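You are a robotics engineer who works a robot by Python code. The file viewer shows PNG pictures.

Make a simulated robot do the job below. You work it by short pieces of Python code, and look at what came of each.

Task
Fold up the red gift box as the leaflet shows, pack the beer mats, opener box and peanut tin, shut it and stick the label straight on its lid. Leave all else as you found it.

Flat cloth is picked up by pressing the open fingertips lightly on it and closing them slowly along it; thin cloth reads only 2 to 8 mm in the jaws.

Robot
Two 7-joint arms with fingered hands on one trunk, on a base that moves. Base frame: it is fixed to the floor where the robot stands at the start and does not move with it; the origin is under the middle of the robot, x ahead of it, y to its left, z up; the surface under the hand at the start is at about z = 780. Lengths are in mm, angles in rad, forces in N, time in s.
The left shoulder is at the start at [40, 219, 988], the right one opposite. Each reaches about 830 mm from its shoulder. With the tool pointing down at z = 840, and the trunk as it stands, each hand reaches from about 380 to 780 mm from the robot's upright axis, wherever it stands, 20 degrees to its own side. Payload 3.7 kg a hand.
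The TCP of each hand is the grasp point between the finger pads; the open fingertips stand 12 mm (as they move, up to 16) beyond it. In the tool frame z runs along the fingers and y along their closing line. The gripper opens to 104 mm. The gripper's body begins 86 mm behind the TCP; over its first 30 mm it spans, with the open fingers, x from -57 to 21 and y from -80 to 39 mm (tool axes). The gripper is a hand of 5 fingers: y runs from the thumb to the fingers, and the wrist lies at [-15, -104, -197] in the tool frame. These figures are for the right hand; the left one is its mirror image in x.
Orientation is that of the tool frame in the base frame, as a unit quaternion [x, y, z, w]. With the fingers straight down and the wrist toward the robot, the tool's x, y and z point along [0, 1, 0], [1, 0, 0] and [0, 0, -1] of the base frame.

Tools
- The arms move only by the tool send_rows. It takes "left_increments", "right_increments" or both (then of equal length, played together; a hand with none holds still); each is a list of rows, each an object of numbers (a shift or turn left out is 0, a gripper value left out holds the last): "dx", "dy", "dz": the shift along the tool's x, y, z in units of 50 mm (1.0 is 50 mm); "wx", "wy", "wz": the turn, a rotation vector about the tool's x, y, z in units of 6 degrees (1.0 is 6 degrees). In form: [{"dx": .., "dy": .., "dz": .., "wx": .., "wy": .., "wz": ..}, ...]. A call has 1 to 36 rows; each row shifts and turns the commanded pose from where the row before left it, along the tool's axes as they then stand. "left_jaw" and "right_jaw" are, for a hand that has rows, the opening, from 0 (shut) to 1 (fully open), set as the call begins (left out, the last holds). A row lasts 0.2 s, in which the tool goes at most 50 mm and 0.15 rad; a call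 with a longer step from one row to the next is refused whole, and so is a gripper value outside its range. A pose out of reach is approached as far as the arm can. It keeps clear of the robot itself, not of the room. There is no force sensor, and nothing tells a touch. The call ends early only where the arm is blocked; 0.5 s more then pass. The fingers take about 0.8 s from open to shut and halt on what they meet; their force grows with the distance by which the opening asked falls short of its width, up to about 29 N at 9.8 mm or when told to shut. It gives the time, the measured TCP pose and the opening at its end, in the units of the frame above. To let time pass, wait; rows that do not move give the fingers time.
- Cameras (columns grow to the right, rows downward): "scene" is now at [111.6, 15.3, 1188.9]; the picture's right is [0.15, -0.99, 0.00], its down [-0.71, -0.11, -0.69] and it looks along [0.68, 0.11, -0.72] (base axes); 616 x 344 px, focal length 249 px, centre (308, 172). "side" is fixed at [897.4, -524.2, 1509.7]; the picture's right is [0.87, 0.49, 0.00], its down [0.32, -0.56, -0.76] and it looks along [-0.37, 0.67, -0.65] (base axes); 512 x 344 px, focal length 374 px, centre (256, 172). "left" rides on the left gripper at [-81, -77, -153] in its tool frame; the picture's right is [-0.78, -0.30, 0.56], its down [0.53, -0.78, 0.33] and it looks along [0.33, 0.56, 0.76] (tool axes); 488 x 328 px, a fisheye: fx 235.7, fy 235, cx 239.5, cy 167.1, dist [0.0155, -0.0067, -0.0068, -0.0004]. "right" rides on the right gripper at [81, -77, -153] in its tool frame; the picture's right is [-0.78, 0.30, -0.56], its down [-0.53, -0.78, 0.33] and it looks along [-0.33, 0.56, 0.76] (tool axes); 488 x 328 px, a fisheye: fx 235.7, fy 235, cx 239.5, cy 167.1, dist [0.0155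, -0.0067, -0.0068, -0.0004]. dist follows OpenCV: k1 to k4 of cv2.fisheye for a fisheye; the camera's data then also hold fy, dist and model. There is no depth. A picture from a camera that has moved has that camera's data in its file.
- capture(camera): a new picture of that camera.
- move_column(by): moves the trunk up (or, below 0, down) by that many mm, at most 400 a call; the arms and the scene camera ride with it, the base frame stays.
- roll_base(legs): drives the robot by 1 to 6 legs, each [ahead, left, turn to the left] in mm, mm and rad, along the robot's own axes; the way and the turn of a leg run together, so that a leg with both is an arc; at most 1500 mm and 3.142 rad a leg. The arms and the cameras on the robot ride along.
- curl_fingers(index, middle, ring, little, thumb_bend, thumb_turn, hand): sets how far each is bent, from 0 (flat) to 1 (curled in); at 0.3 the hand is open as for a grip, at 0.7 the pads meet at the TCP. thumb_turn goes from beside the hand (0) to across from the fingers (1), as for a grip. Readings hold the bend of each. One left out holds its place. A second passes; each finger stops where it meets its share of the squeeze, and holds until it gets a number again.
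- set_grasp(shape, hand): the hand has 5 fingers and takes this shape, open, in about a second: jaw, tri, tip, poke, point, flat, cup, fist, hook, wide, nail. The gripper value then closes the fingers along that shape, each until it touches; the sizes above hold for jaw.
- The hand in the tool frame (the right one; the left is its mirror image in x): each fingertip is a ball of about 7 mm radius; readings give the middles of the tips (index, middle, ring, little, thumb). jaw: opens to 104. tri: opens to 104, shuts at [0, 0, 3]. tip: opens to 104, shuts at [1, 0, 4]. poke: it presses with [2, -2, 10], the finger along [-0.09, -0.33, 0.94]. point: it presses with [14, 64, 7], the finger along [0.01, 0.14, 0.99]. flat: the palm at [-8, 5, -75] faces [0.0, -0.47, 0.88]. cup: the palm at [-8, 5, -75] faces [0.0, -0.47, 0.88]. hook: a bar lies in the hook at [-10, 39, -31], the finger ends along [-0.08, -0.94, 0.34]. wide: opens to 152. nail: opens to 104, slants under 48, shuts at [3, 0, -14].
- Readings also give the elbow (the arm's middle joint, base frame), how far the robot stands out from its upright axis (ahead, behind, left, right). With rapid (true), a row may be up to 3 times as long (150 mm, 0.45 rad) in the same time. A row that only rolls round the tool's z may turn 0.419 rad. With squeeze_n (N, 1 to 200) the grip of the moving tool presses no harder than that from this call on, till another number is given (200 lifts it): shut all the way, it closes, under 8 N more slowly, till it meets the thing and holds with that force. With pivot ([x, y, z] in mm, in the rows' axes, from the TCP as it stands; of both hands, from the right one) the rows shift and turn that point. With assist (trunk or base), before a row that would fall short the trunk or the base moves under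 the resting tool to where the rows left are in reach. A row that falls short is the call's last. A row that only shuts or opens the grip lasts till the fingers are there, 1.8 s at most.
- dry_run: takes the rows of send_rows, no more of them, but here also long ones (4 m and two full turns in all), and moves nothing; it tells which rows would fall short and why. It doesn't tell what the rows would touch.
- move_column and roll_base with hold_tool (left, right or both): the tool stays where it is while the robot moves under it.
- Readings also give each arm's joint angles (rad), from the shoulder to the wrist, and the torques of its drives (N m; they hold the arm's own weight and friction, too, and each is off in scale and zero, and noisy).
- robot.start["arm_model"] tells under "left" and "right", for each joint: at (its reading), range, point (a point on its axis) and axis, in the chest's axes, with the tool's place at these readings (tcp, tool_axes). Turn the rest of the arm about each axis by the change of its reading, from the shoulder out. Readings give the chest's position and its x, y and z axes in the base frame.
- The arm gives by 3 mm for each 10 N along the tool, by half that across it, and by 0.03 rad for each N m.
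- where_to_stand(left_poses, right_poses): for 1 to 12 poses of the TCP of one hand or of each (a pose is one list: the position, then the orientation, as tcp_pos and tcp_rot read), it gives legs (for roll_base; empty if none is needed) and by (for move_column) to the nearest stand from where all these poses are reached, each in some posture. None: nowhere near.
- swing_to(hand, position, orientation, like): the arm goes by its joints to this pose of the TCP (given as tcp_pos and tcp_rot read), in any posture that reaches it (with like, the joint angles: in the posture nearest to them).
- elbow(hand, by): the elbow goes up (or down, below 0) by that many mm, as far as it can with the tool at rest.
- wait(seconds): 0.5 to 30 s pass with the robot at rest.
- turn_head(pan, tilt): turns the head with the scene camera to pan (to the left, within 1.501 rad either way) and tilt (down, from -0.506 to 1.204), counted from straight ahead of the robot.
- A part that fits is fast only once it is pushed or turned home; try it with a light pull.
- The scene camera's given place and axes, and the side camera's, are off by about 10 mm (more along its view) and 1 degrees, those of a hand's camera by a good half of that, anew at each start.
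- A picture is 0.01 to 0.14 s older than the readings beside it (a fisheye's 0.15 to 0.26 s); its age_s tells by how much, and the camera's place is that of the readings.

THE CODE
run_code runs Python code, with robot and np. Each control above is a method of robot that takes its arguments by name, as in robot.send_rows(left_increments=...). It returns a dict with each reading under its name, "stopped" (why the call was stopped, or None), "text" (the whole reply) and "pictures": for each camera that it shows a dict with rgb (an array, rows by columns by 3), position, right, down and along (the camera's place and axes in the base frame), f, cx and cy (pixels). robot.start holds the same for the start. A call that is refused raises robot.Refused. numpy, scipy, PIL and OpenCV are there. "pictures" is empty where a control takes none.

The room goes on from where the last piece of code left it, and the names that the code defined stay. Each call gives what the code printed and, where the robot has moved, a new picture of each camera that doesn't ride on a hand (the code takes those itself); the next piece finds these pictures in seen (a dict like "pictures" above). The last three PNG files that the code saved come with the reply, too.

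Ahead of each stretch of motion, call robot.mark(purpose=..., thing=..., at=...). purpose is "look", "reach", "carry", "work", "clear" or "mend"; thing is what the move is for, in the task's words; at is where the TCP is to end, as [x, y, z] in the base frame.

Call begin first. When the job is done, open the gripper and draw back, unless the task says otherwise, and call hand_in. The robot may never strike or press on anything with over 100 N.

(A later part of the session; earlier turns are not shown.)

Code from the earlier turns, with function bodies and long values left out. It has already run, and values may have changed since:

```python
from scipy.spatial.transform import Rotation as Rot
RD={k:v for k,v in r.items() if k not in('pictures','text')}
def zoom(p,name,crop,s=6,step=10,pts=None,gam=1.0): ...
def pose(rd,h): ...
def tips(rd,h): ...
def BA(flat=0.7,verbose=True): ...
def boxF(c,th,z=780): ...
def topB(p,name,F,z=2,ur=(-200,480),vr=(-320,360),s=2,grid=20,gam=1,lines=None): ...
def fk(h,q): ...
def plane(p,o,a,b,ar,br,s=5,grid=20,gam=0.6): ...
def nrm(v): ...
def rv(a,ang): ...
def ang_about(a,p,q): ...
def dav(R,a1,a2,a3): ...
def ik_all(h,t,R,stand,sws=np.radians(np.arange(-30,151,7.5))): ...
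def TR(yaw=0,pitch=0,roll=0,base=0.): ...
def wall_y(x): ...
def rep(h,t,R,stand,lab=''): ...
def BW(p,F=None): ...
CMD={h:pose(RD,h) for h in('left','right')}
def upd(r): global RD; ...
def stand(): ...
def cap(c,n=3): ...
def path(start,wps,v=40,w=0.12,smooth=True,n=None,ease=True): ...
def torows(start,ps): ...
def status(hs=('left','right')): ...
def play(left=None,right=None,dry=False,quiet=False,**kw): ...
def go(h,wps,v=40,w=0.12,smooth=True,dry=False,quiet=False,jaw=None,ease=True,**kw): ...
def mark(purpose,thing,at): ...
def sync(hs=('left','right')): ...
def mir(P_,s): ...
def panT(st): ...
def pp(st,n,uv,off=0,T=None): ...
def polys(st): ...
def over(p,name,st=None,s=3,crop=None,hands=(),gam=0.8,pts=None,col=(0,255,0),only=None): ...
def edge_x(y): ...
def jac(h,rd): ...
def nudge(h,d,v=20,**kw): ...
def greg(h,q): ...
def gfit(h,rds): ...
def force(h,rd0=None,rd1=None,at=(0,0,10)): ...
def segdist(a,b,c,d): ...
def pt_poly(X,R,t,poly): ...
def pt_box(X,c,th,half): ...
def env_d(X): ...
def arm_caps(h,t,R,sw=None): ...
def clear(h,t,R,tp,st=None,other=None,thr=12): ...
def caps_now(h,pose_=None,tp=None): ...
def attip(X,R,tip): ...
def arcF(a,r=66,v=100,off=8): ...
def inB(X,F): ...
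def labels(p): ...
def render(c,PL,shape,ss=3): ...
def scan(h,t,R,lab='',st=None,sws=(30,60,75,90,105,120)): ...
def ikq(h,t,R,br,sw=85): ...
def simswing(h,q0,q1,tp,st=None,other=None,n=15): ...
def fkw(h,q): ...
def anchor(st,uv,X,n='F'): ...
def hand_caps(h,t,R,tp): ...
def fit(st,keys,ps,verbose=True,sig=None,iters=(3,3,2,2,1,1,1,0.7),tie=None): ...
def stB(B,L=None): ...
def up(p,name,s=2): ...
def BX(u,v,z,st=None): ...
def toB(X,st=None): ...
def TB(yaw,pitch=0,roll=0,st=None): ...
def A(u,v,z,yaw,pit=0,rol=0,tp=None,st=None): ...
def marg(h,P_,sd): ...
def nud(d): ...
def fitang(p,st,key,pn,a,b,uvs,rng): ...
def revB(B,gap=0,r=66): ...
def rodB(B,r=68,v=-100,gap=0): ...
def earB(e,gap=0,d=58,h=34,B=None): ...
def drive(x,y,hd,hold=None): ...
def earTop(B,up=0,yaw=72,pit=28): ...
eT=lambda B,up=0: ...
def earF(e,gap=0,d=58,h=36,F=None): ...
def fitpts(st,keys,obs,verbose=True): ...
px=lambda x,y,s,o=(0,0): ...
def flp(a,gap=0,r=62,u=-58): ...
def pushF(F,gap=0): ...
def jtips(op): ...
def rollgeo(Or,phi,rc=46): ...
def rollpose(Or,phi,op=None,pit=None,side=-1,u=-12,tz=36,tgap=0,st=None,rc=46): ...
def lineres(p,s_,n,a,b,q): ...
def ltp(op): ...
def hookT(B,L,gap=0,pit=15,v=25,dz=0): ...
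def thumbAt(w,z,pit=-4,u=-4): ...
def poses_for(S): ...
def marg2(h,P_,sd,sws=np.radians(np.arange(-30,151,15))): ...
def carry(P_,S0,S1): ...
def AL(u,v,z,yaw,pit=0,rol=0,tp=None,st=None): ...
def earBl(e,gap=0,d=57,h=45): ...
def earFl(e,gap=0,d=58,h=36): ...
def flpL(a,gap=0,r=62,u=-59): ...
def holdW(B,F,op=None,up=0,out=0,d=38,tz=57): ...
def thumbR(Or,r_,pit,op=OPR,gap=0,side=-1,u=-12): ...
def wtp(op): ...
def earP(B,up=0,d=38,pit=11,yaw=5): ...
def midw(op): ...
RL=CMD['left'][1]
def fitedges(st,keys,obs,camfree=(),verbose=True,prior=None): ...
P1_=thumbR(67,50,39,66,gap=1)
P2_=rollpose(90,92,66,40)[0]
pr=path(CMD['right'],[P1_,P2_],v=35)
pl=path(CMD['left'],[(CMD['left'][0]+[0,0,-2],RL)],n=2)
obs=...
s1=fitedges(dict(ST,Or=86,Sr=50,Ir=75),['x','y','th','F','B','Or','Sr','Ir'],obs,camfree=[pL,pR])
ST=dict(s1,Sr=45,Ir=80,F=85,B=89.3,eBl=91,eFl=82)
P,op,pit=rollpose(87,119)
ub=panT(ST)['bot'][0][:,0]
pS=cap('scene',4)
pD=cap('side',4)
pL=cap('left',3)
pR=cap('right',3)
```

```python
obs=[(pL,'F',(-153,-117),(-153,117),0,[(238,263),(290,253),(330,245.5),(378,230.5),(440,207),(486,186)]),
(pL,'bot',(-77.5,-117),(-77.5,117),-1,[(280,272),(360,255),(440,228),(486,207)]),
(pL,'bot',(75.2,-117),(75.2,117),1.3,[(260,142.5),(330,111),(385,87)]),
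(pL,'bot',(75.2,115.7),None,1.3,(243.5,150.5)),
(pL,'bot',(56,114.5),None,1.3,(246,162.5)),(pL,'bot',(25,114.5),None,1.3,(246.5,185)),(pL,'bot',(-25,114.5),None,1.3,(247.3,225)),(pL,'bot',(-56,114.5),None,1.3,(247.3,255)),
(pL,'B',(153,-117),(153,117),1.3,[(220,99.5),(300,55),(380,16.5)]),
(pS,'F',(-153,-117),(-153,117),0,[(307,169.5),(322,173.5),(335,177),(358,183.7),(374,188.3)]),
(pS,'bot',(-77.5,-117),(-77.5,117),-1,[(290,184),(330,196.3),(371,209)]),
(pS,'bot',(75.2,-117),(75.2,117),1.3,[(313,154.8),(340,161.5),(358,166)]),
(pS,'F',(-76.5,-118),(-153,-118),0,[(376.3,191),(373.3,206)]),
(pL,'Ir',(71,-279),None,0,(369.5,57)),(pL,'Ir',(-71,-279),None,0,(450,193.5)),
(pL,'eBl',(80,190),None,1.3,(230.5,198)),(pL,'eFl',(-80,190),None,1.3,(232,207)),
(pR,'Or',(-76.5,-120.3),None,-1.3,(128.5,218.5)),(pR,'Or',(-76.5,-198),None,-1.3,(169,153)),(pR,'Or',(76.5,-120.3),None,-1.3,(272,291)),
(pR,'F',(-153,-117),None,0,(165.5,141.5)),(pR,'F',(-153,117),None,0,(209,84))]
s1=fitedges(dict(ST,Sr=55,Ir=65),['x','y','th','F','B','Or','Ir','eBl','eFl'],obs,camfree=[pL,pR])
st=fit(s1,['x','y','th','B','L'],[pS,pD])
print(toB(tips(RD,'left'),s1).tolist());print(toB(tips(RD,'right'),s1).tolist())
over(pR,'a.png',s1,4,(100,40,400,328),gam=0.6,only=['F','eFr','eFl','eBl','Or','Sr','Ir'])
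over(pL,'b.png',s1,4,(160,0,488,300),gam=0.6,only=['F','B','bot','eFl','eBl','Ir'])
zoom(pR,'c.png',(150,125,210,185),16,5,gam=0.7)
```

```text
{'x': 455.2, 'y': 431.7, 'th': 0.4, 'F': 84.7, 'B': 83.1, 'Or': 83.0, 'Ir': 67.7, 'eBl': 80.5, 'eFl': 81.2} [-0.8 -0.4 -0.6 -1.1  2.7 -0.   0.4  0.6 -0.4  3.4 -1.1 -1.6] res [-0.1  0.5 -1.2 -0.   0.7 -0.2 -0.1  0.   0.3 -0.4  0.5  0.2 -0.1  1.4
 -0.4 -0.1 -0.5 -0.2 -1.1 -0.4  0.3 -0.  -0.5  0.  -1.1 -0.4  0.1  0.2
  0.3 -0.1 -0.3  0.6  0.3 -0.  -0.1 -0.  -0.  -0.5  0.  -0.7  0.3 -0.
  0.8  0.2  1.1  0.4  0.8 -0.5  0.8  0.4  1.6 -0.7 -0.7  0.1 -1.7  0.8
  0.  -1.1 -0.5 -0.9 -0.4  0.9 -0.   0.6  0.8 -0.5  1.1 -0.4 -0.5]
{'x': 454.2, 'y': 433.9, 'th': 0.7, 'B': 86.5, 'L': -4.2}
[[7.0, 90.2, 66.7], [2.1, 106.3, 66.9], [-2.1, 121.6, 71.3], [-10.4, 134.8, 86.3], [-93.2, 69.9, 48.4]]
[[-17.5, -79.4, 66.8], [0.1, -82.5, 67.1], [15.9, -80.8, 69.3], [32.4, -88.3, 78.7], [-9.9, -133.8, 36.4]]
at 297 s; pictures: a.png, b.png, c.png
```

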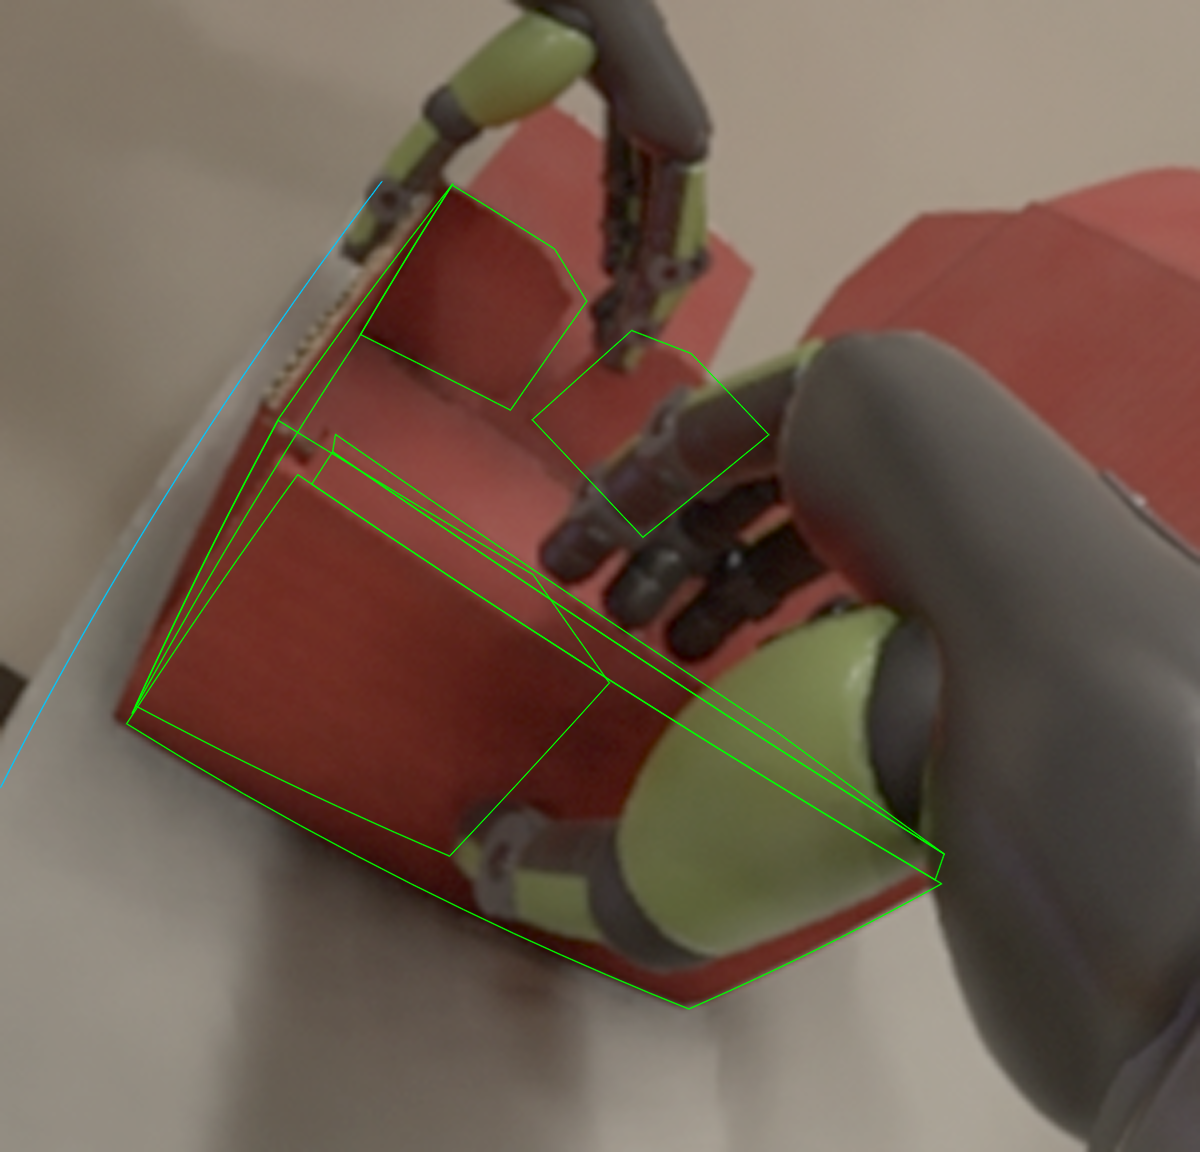

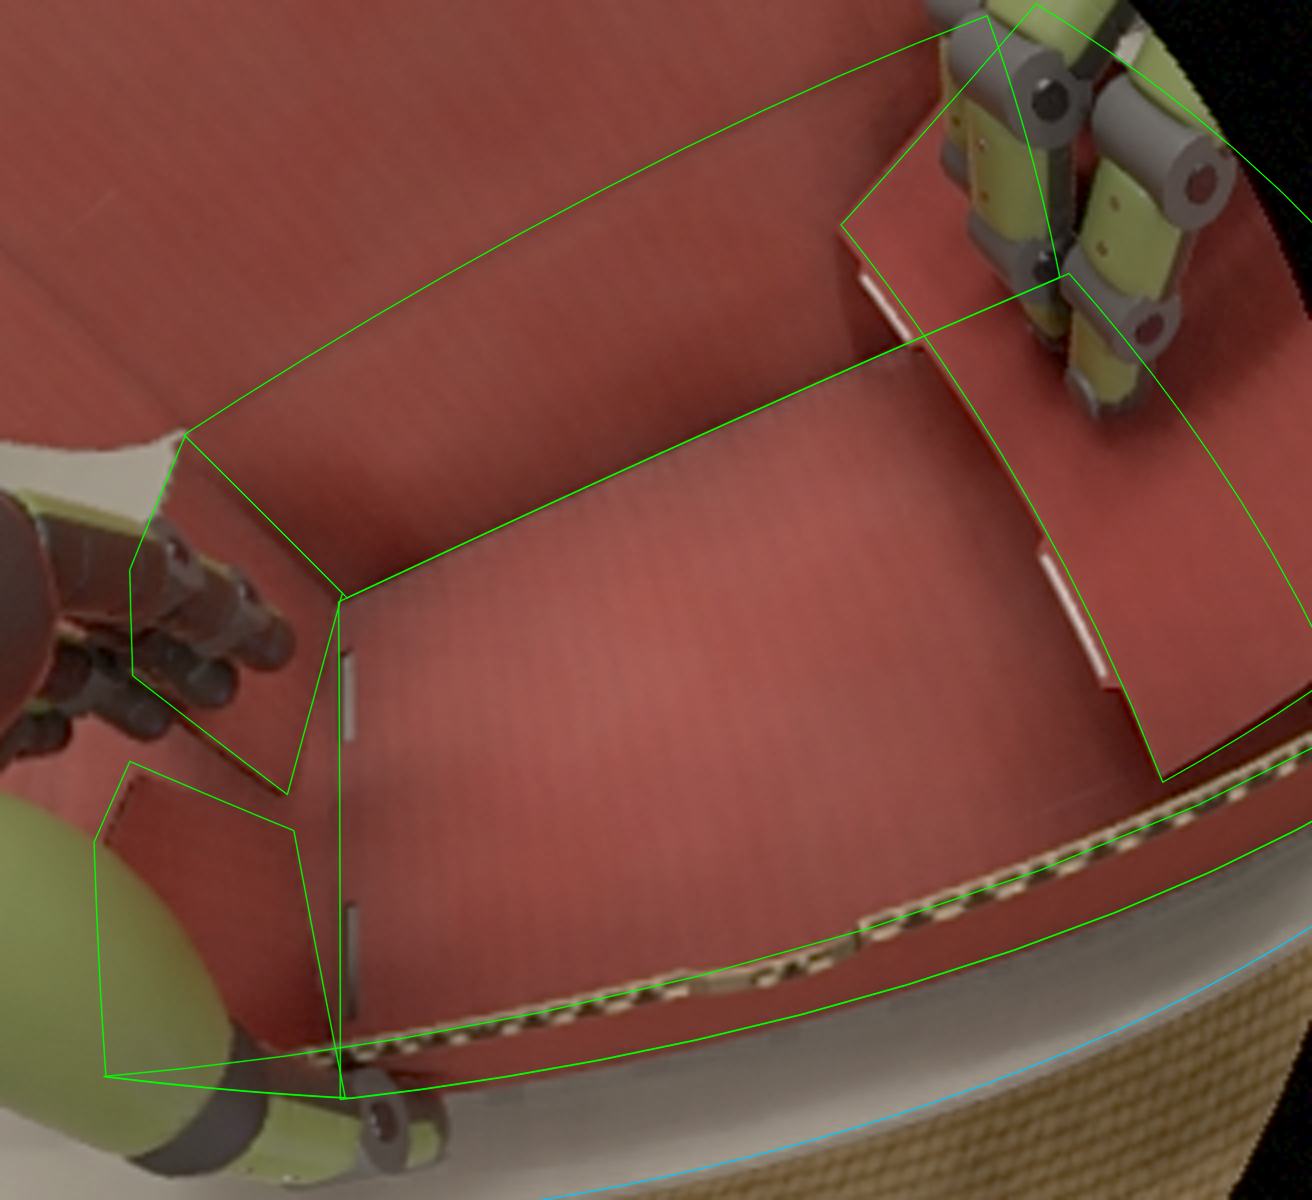

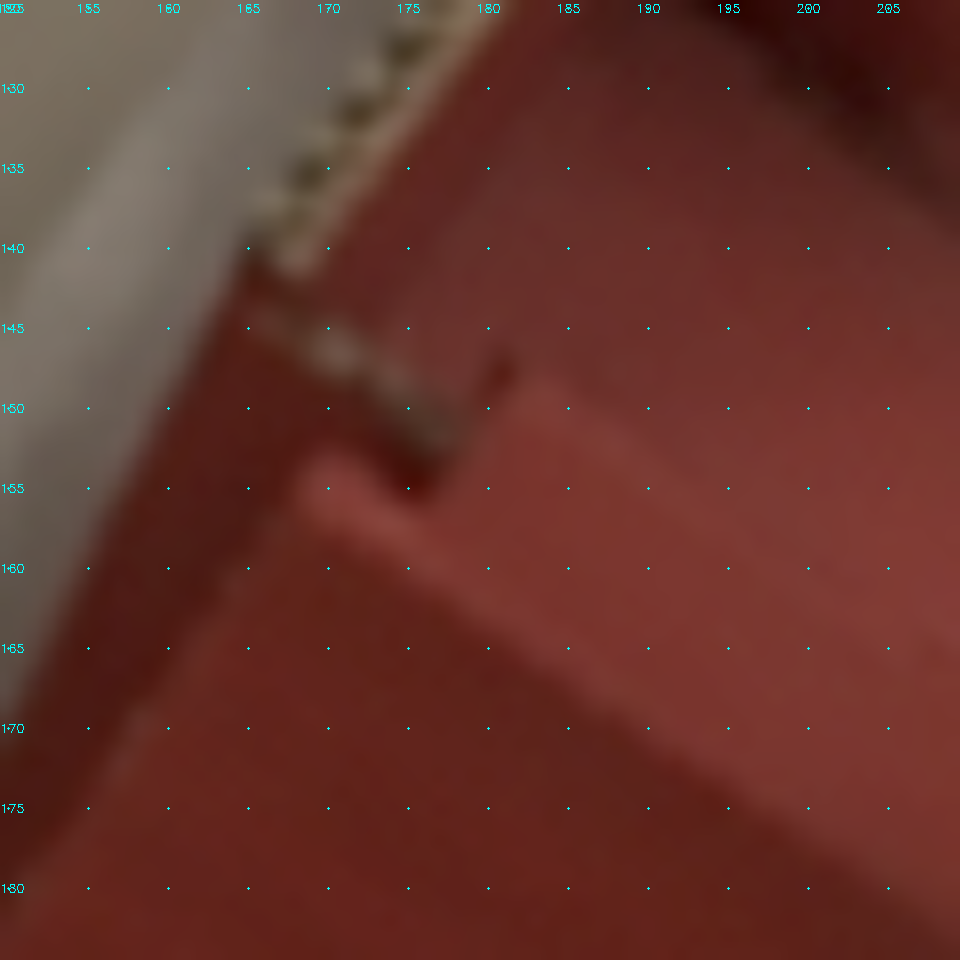

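```python
ST=dict(s1,L=-1.5)
def midw(op): return np.array([11.5,np.interp(op,[60,98,111.5,125,143,151],[37,56,63,70,78.5,82.5]),np.interp(op,[60,98,111.5,125,143,151],[4,4,2.5,-2.5,-9,-12.3])])
RL=TB(2,14);E=pp(ST,'eBl',(151.7,145));print(toB(E))
ub=panT(ST)['bot'][0][:,0]
Pl=attip(E+[0,0,7+9],RL,midw(150));print(Pl[0],CMD['left'][0],toB(Pl[0]+wtp(150)@RL.T).tolist())
print(clear('left',*Pl,wtp(150),ST));rep('left',*Pl,stand())
W1=(CMD['left'][0]+[-8,2,30],CMD['left'][1])
mark('mend','back-left ear of the gift box',Pl[0])
play(left=path(CMD['left'],[W1],n=3),quiet=True)
play(left=path(CMD['left'],[(Pl[0]+[-6,0,14],RL)],n=5),left_jaw=150/152,squeeze_n=200,quiet=True)
play(left=path(CMD['left'],[Pl],n=3),quiet=True)
print(RD['time'],RD['left_width'],force('left'),toB(tips(RD,'left')).tolist(),np.round(RD['left_fingertips']).tolist())
pS=cap('scene',4); pD=cap('side',4); pL=cap('left',3); pR=cap('right',3)
over(pR,'a.png',ST,5,(140,30,340,200),gam=0.6,only=['F','eFl','eBl','Dl'],pts=tips(RD,'left'))
over(pL,'b.png',ST,5,(130,70,330,300),gam=0.6,only=['F','B','bot','eFl','eBl','Dl'],pts=tips(RD,'left'))
```

```text
[ 58.1 121.6  78. ]
[436.23545775 539.38959747 843.61098224] [409.73107657 514.50921811 842.32871099] [[57.3, 104.5, 94.5], [58.4, 121.7, 94.4], [57.2, 138.4, 98.5], [45.6, 155.4, 115.4], [-102.7, 105.1, 56.4]]
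ft/F:5 pt/F:6 f1/eBl:8 pt/eFl:9 ft/eFl:10
           l wristloc [514. 189. -34.] d=477  sw -30..135 best 82 m=1.03 q=[ 1.4  0.6 -1.4  1.5  0.8 -0.9  0.8] wallgap 157..444
300.9 149.9 [-0.7 -0.2 -0. ] [[58.5, 102.5, 93.8], [59.6, 120.2, 92.7], [58.0, 136.7, 96.2], [46.3, 154.4, 112.4], [-100.1, 103.4, 54.7]] [[-7.0, 81.0, -14.0], [11.0, 82.0, -12.0], [27.0, 82.0, -16.0], [46.0, 75.0, -34.0], [0.0, -83.0, -14.0]]
at 301 s; pictures: scene, side, a.png, b.png
```

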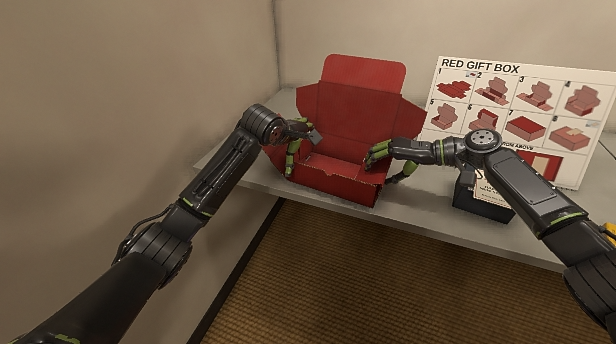

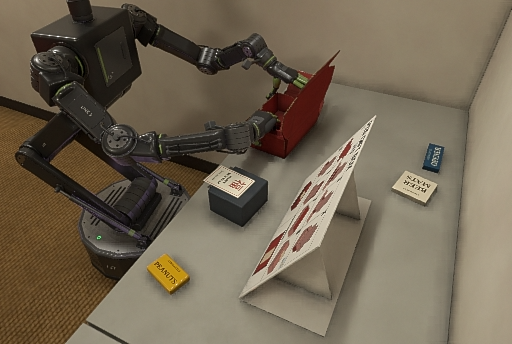

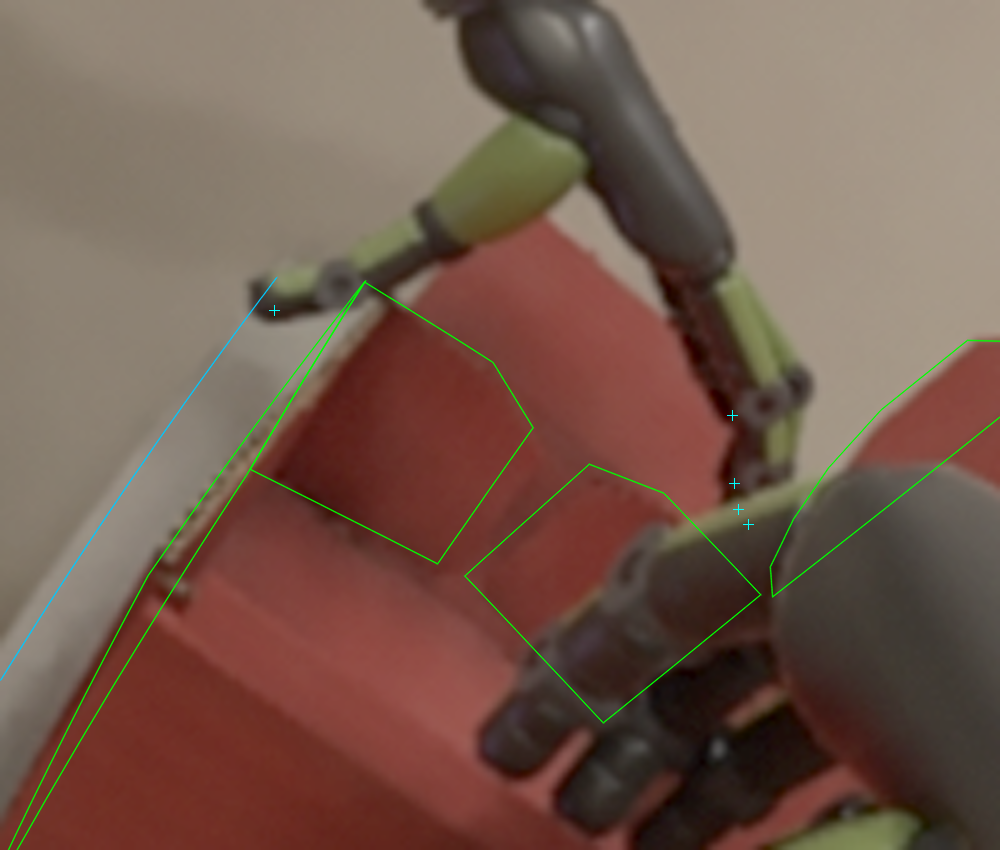

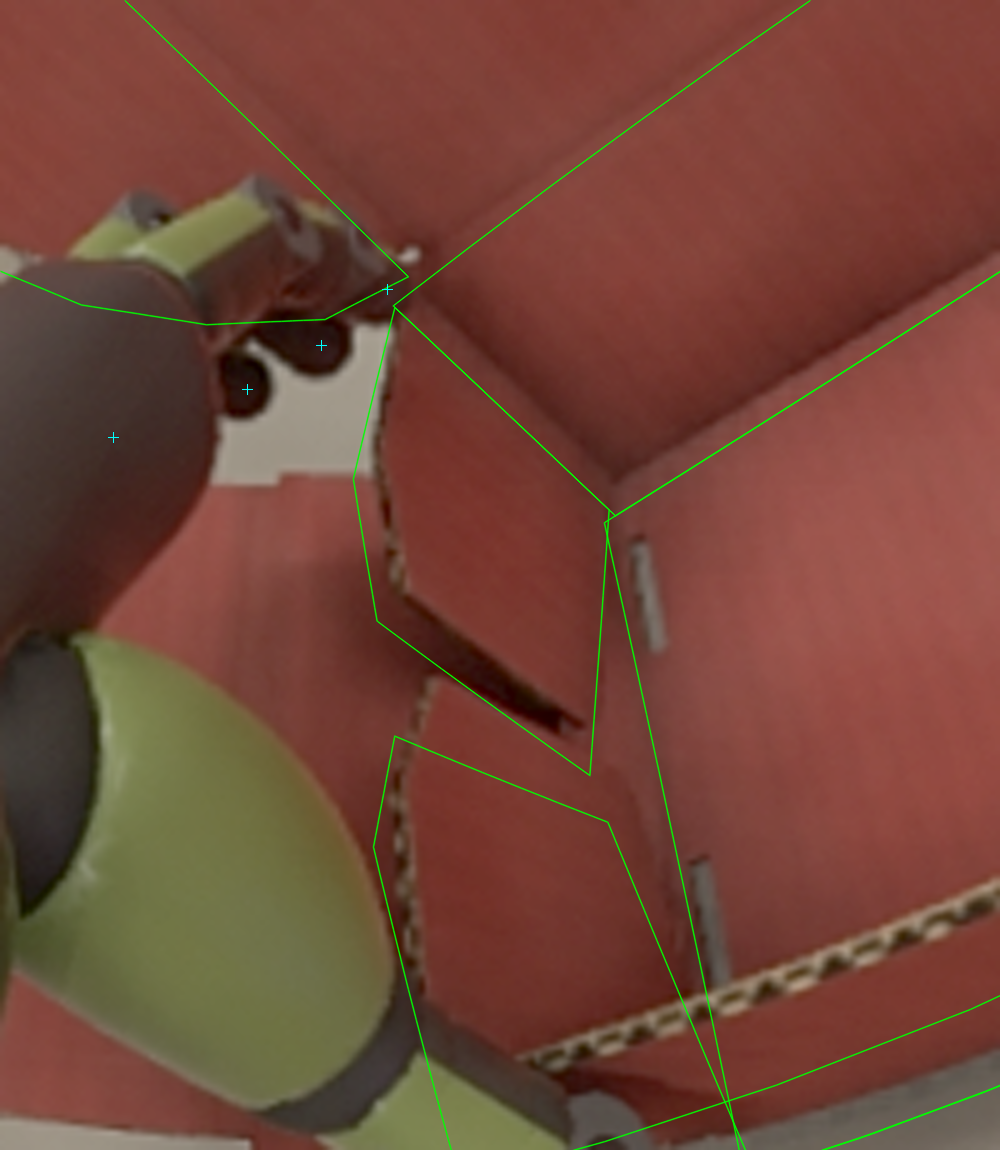

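```python
zoom(pL,'a.png',(190,0,488,300),4,20,gam=0.6)
zoom(pS,'b.png',(280,115,410,220),9,10,gam=0.6)
st=fit(ST,['x','y','th','B','L'],[pS,pD])
```

```text
{'x': 458.3, 'y': 433.8, 'th': -1.9, 'B': 85.6, 'L': -3.0}
at 301 s; pictures: a.png, b.png
```

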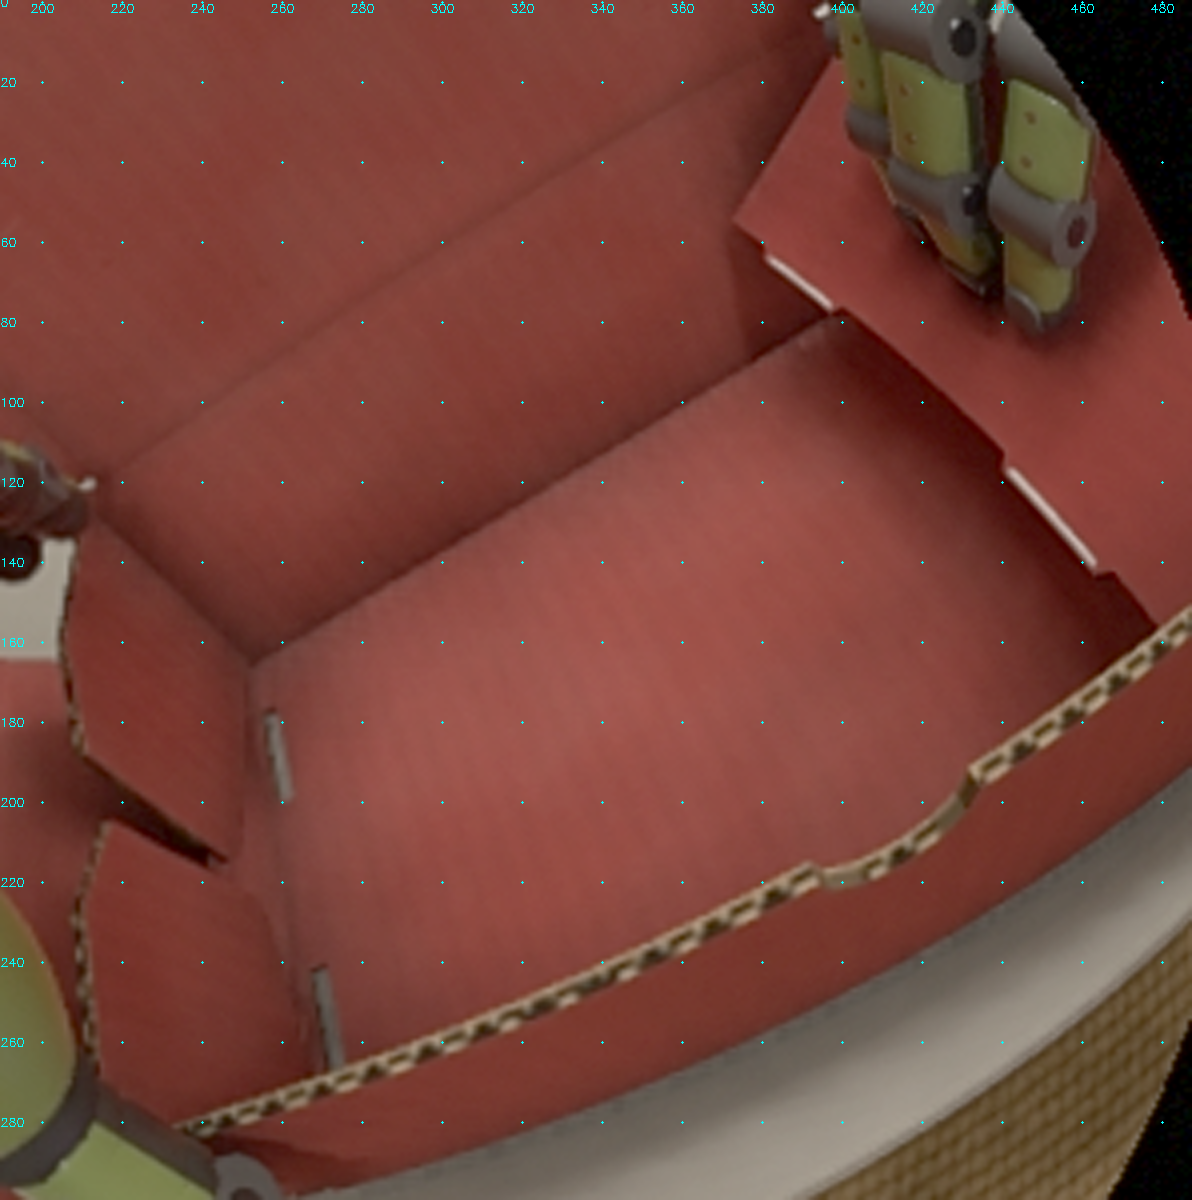

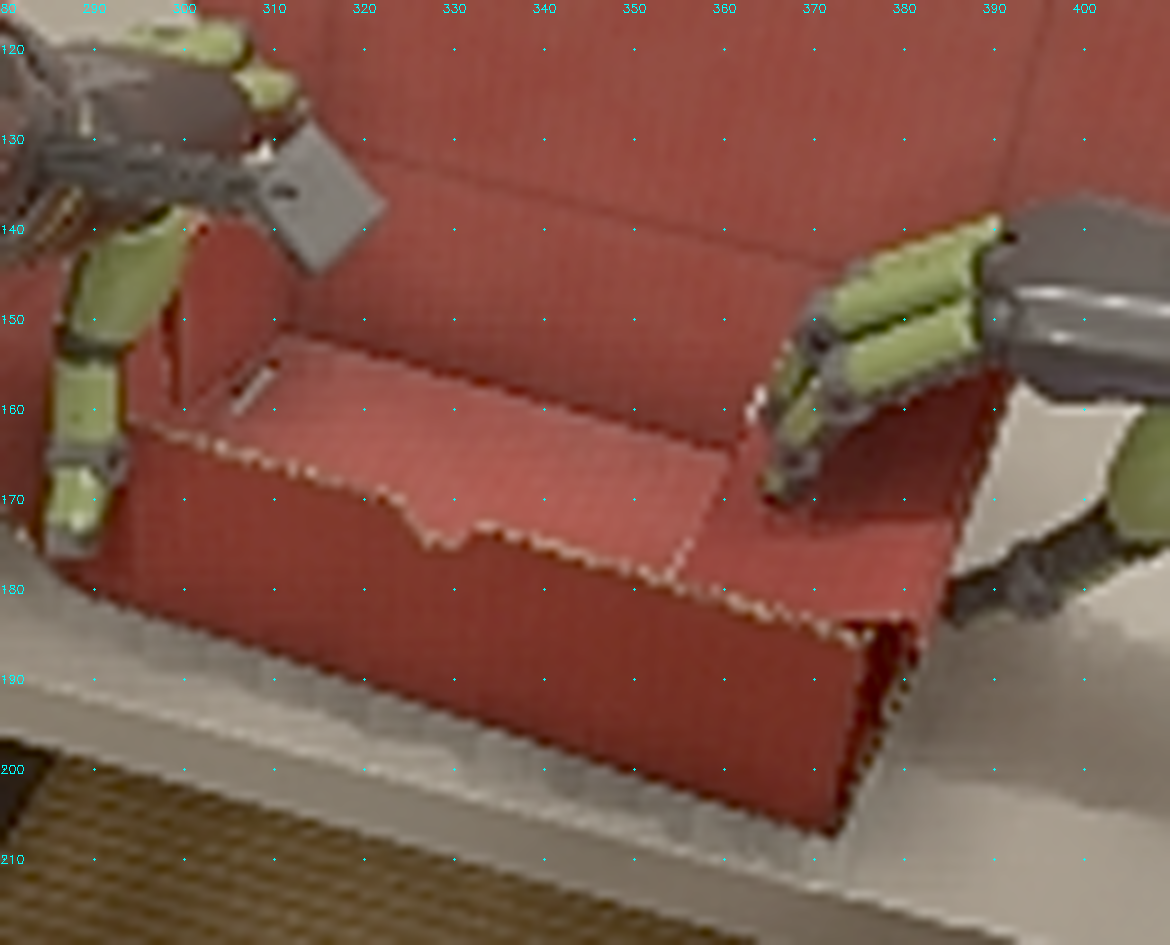

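```python
obs=[(pL,'F',(-153,-117),(-153,117),0,[(238,282),(300,260),(390,219),(436,192),(460,175),(486,155)]),
(pL,'bot',(-77.5,-117),(-77.5,117),-1,[(280,295.5),(360,269),(440,226),(486,192)]),
(pL,'bot',(75.2,-117),(75.2,117),1.3,[(262,159),(330,118),(390,81.5)]),
(pL,'bot',(75.2,115.7),None,1.3,(252,165.5)),
(pL,'bot',(56,114.5),None,1.3,(257,176.5)),(pL,'bot',(25,114.5),None,1.3,(261,200)),(pL,'bot',(-25,114.5),None,1.3,(269,241)),
(pL,'B',(153,-117),(153,117),1.3,[(225,114),(300,61),(380,15)]),
(pS,'F',(-153,-117),(-153,117),0,[(298,162.3),(321,169.5),(335,173.3),(358,180),(374,185.3)]),
(pS,'bot',(-77.5,-117),(-77.5,117),-1,[(290,180.7),(330,194),(370,207)]),
(pS,'bot',(75.2,-117),(75.2,117),1.3,[(314,152),(340,159.3),(358,164.3)]),
(pS,'B',(153,-117),(153,117),1.3,[(324,133),(350,139.5),(370,144.5)]),
(pS,'F',(-76.5,-118),(-153,-118),0,[(375.3,189),(372.5,204)]),
(pL,'Ir',(71,-279),None,0,(373,54)),
(pL,'eBl',(80,190),None,1.3,(246,214.5)),(pL,'eBl',(139,190),None,0,(209.5,188)),(pL,'eBl',(152.5,117),(151,166),0,[(208,138),(205.5,158)]),(pL,'eFl',(-139,190),None,0,(216,205))]
s1=fitedges(dict(ST,F=87),['x','y','th','F','B','Ir','eBl','eFl'],obs,camfree=[pL])
print(toB(tips(RD,'left'),s1).tolist());print(toB(tips(RD,'right'),s1).tolist())
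print(toB([pp(s1,'eBl',(151.7,v)) for v in(135,145,155,166)],s1).tolist())
```

```text
{'x': 458.0, 'y': 431.9, 'th': -1.8, 'F': 88.7, 'B': 84.8, 'Ir': 68.0, 'eBl': 81.4, 'eFl': 83.9} [-0.2  1.  -0.   1.8  1.6  2.1] res [-0.6  0.2 -0.  -0.1  0.4  0.2  0.2 -1.5 -0.4  0.4  0.8  0.8  0.8  1.4
 -0.4 -0.2  0.2  0.3 -1.2  0.9  0.5 -0.2  0.9 -0.8  0.  -0.3  0.   0.1
 -0.4  0.5  0.4  0.6  0.2  0.  -0.   0.  -0.2 -0.3 -0.5  0.1 -0.7  0.9
  3.9  2.3 -1.6 -0.1 -0.9 -2.4 -0.9 -1.4 -0.3  1.5 -0.1  0.6  0.5  0.7]
[[51.8, 104.3, 93.8], [52.1, 122.1, 92.7], [49.9, 138.5, 96.2], [37.5, 155.7, 112.4], [-106.8, 99.1, 54.7]]
[[-17.2, -80.1, 68.0], [0.4, -80.6, 66.2], [16.1, -80.0, 69.4], [32.9, -86.9, 78.8], [-7.2, -134.4, 36.6]]
[[65.6, 119.7, 76.5], [55.8, 121.2, 77.4], [45.9, 122.7, 78.3], [35.1, 124.3, 79.3]]
at 301 s; pictures: none, as the robot has not moved
```

```python
ST=dict(s1,eBl=82.5)
def rotabout(P,C,axis,deg):
    Q=Rot.from_rotvec(np.array(axis)/np.linalg.norm(axis)*np.radians(deg)).as_matrix();return (np.array(C)+Q@(P[0]-np.array(C)),Q@P[1])
vb=panT(ST)['bot'][0][:,1];ub=panT(ST)['bot'][0][:,0]
Pl=rotabout(CMD['left'],BX(-82,100,77),vb,6.0);Pl=(Pl[0]-ub*2.5,Pl[1])
print(toB(Pl[0]+np.array(RD['left_fingertips'])@Pl[1].T).tolist())
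mark('work','back wall of the gift box',Pl[0])
play(left=path(CMD['left'],[Pl],n=5),quiet=True)
print(RD['time'],RD['left_width'],force('left'),toB(tips(RD,'left')).tolist(),np.round(RD['left_fingertips']).tolist())
pS=cap('scene',4); pD=cap('side',4); pL=cap('left',3); pR=cap('right',3)
zoom(pL,'a.png',(160,0,488,310),4,20,gam=0.6)
zoom(pS,'b.png',(280,115,410,220),9,10,gam=0.6)
st=fit(ST,['x','y','th','B','L'],[pS,pD])
```

```text
[[48.9, 104.9, 81.4], [49.2, 122.6, 80.3], [47.4, 139.0, 84.1], [36.8, 156.3, 101.5], [-112.9, 100.4, 59.0]]
302.4 150.2 [ 0.1 -0.3  2.1] [[50.3, 104.2, 81.9], [52.9, 122.9, 81.6], [48.9, 138.4, 84.4], [38.3, 155.8, 101.7], [-111.5, 100.8, 58.5]] [[-7.0, 81.0, -14.0], [12.0, 84.0, -13.0], [27.0, 82.0, -16.0], [46.0, 75.0, -34.0], [1.0, -83.0, -14.0]]
{'x': 457.2, 'y': 433.8, 'th': -1.8, 'B': 84.2, 'L': -1.2}
at 302 s; pictures: scene, side, a.png, b.png
```

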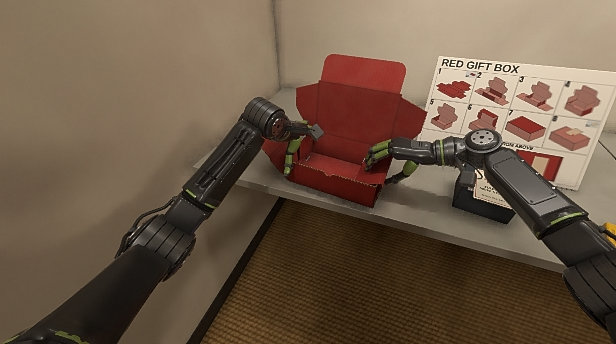

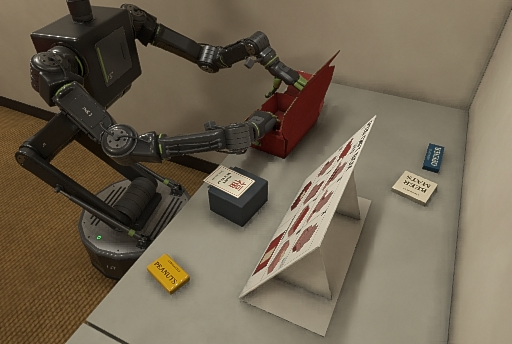

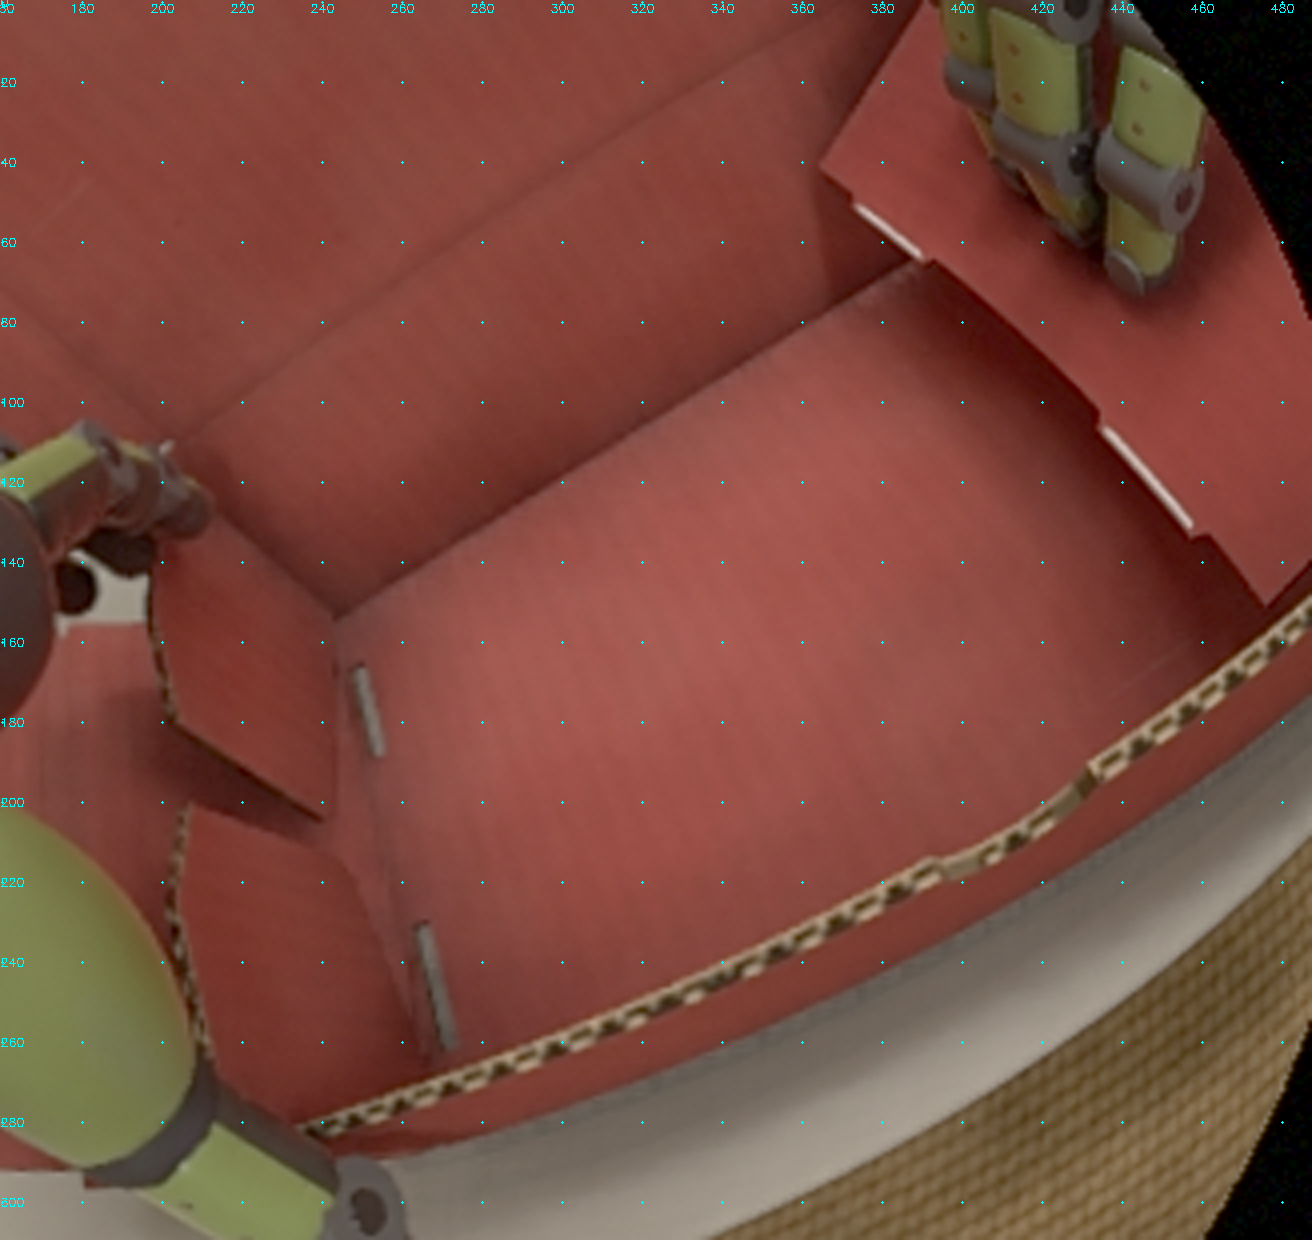

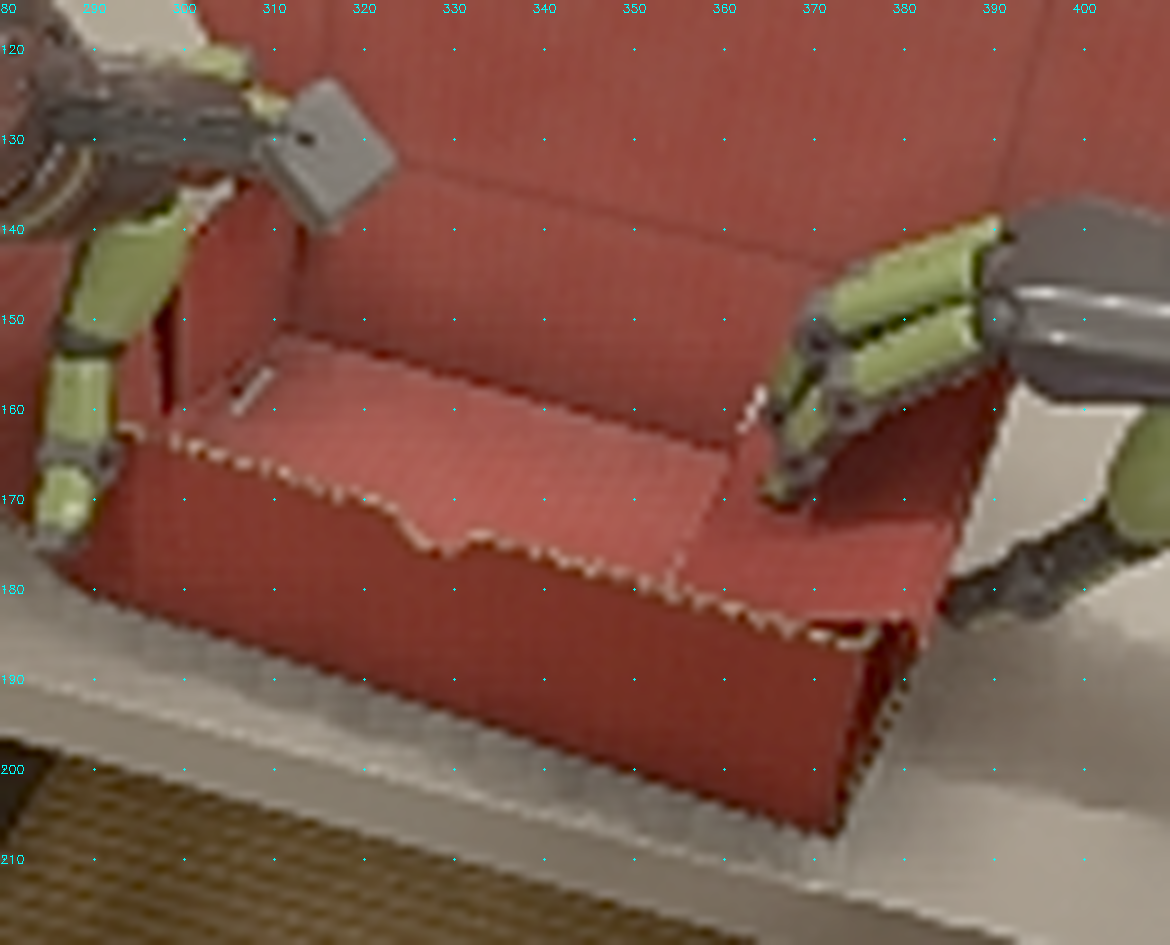

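```python
t0,RL=CMD['left']
play(left=[(t0+[0,0,2.5]-vb*1,RL),(t0+[0,0,2.5]-vb*4+ub*1,RL),(t0+[0,0,-1]-vb*4+ub*1,RL),(t0+[0,0,-4]-vb*4.5-ub*1,RL)],quiet=True)
print(RD['time'],RD['left_width'],force('left'),toB(tips(RD,'left'))[[1,4]].tolist(),np.round(RD['left_fingertips'])[[1,4]].tolist())
if force('left')[2]>3:
    play(left=path(CMD['left'],[(CMD['left'][0]+[0,0,4]-vb*1.5,RL)],n=6,ease=False),left_jaw=126/152,squeeze_n=3,quiet=True)
    print(RD['time'],RD['left_width'],force('left'),toB(tips(RD,'left'))[[1,4]].tolist(),np.round(RD['left_fingertips']).tolist())
pS=cap('scene',4); pD=cap('side',4); pL=cap('left',3); pR=cap('right',3)
zoom(pL,'a.png',(160,0,488,310),4,20,gam=0.6)
zoom(pS,'b.png',(280,115,410,220),9,10,gam=0.6)
st=fit(ST,['x','y','th','B','L'],[pS,pD])
```

```text
303.8 149.8 [0.2 0.7 6.4] [[51.4, 118.9, 80.9], [-113.2, 96.5, 55.8]] [[11.0, 84.0, -12.0], [0.0, -84.0, -14.0]]
305.6 134.5 [1.4 0.5 5.4] [[47.9, 118.7, 80.9], [-101.6, 95.7, 54.9]] [[-5.0, 72.0, -5.0], [12.0, 79.0, -10.0], [26.0, 71.0, -6.0], [42.0, 68.0, -26.0], [-0.0, -74.0, -7.0]]
{'x': 457.4, 'y': 433.5, 'th': -1.9, 'B': 88.2, 'L': -0.8}
at 306 s; pictures: scene, side, a.png, b.png
```

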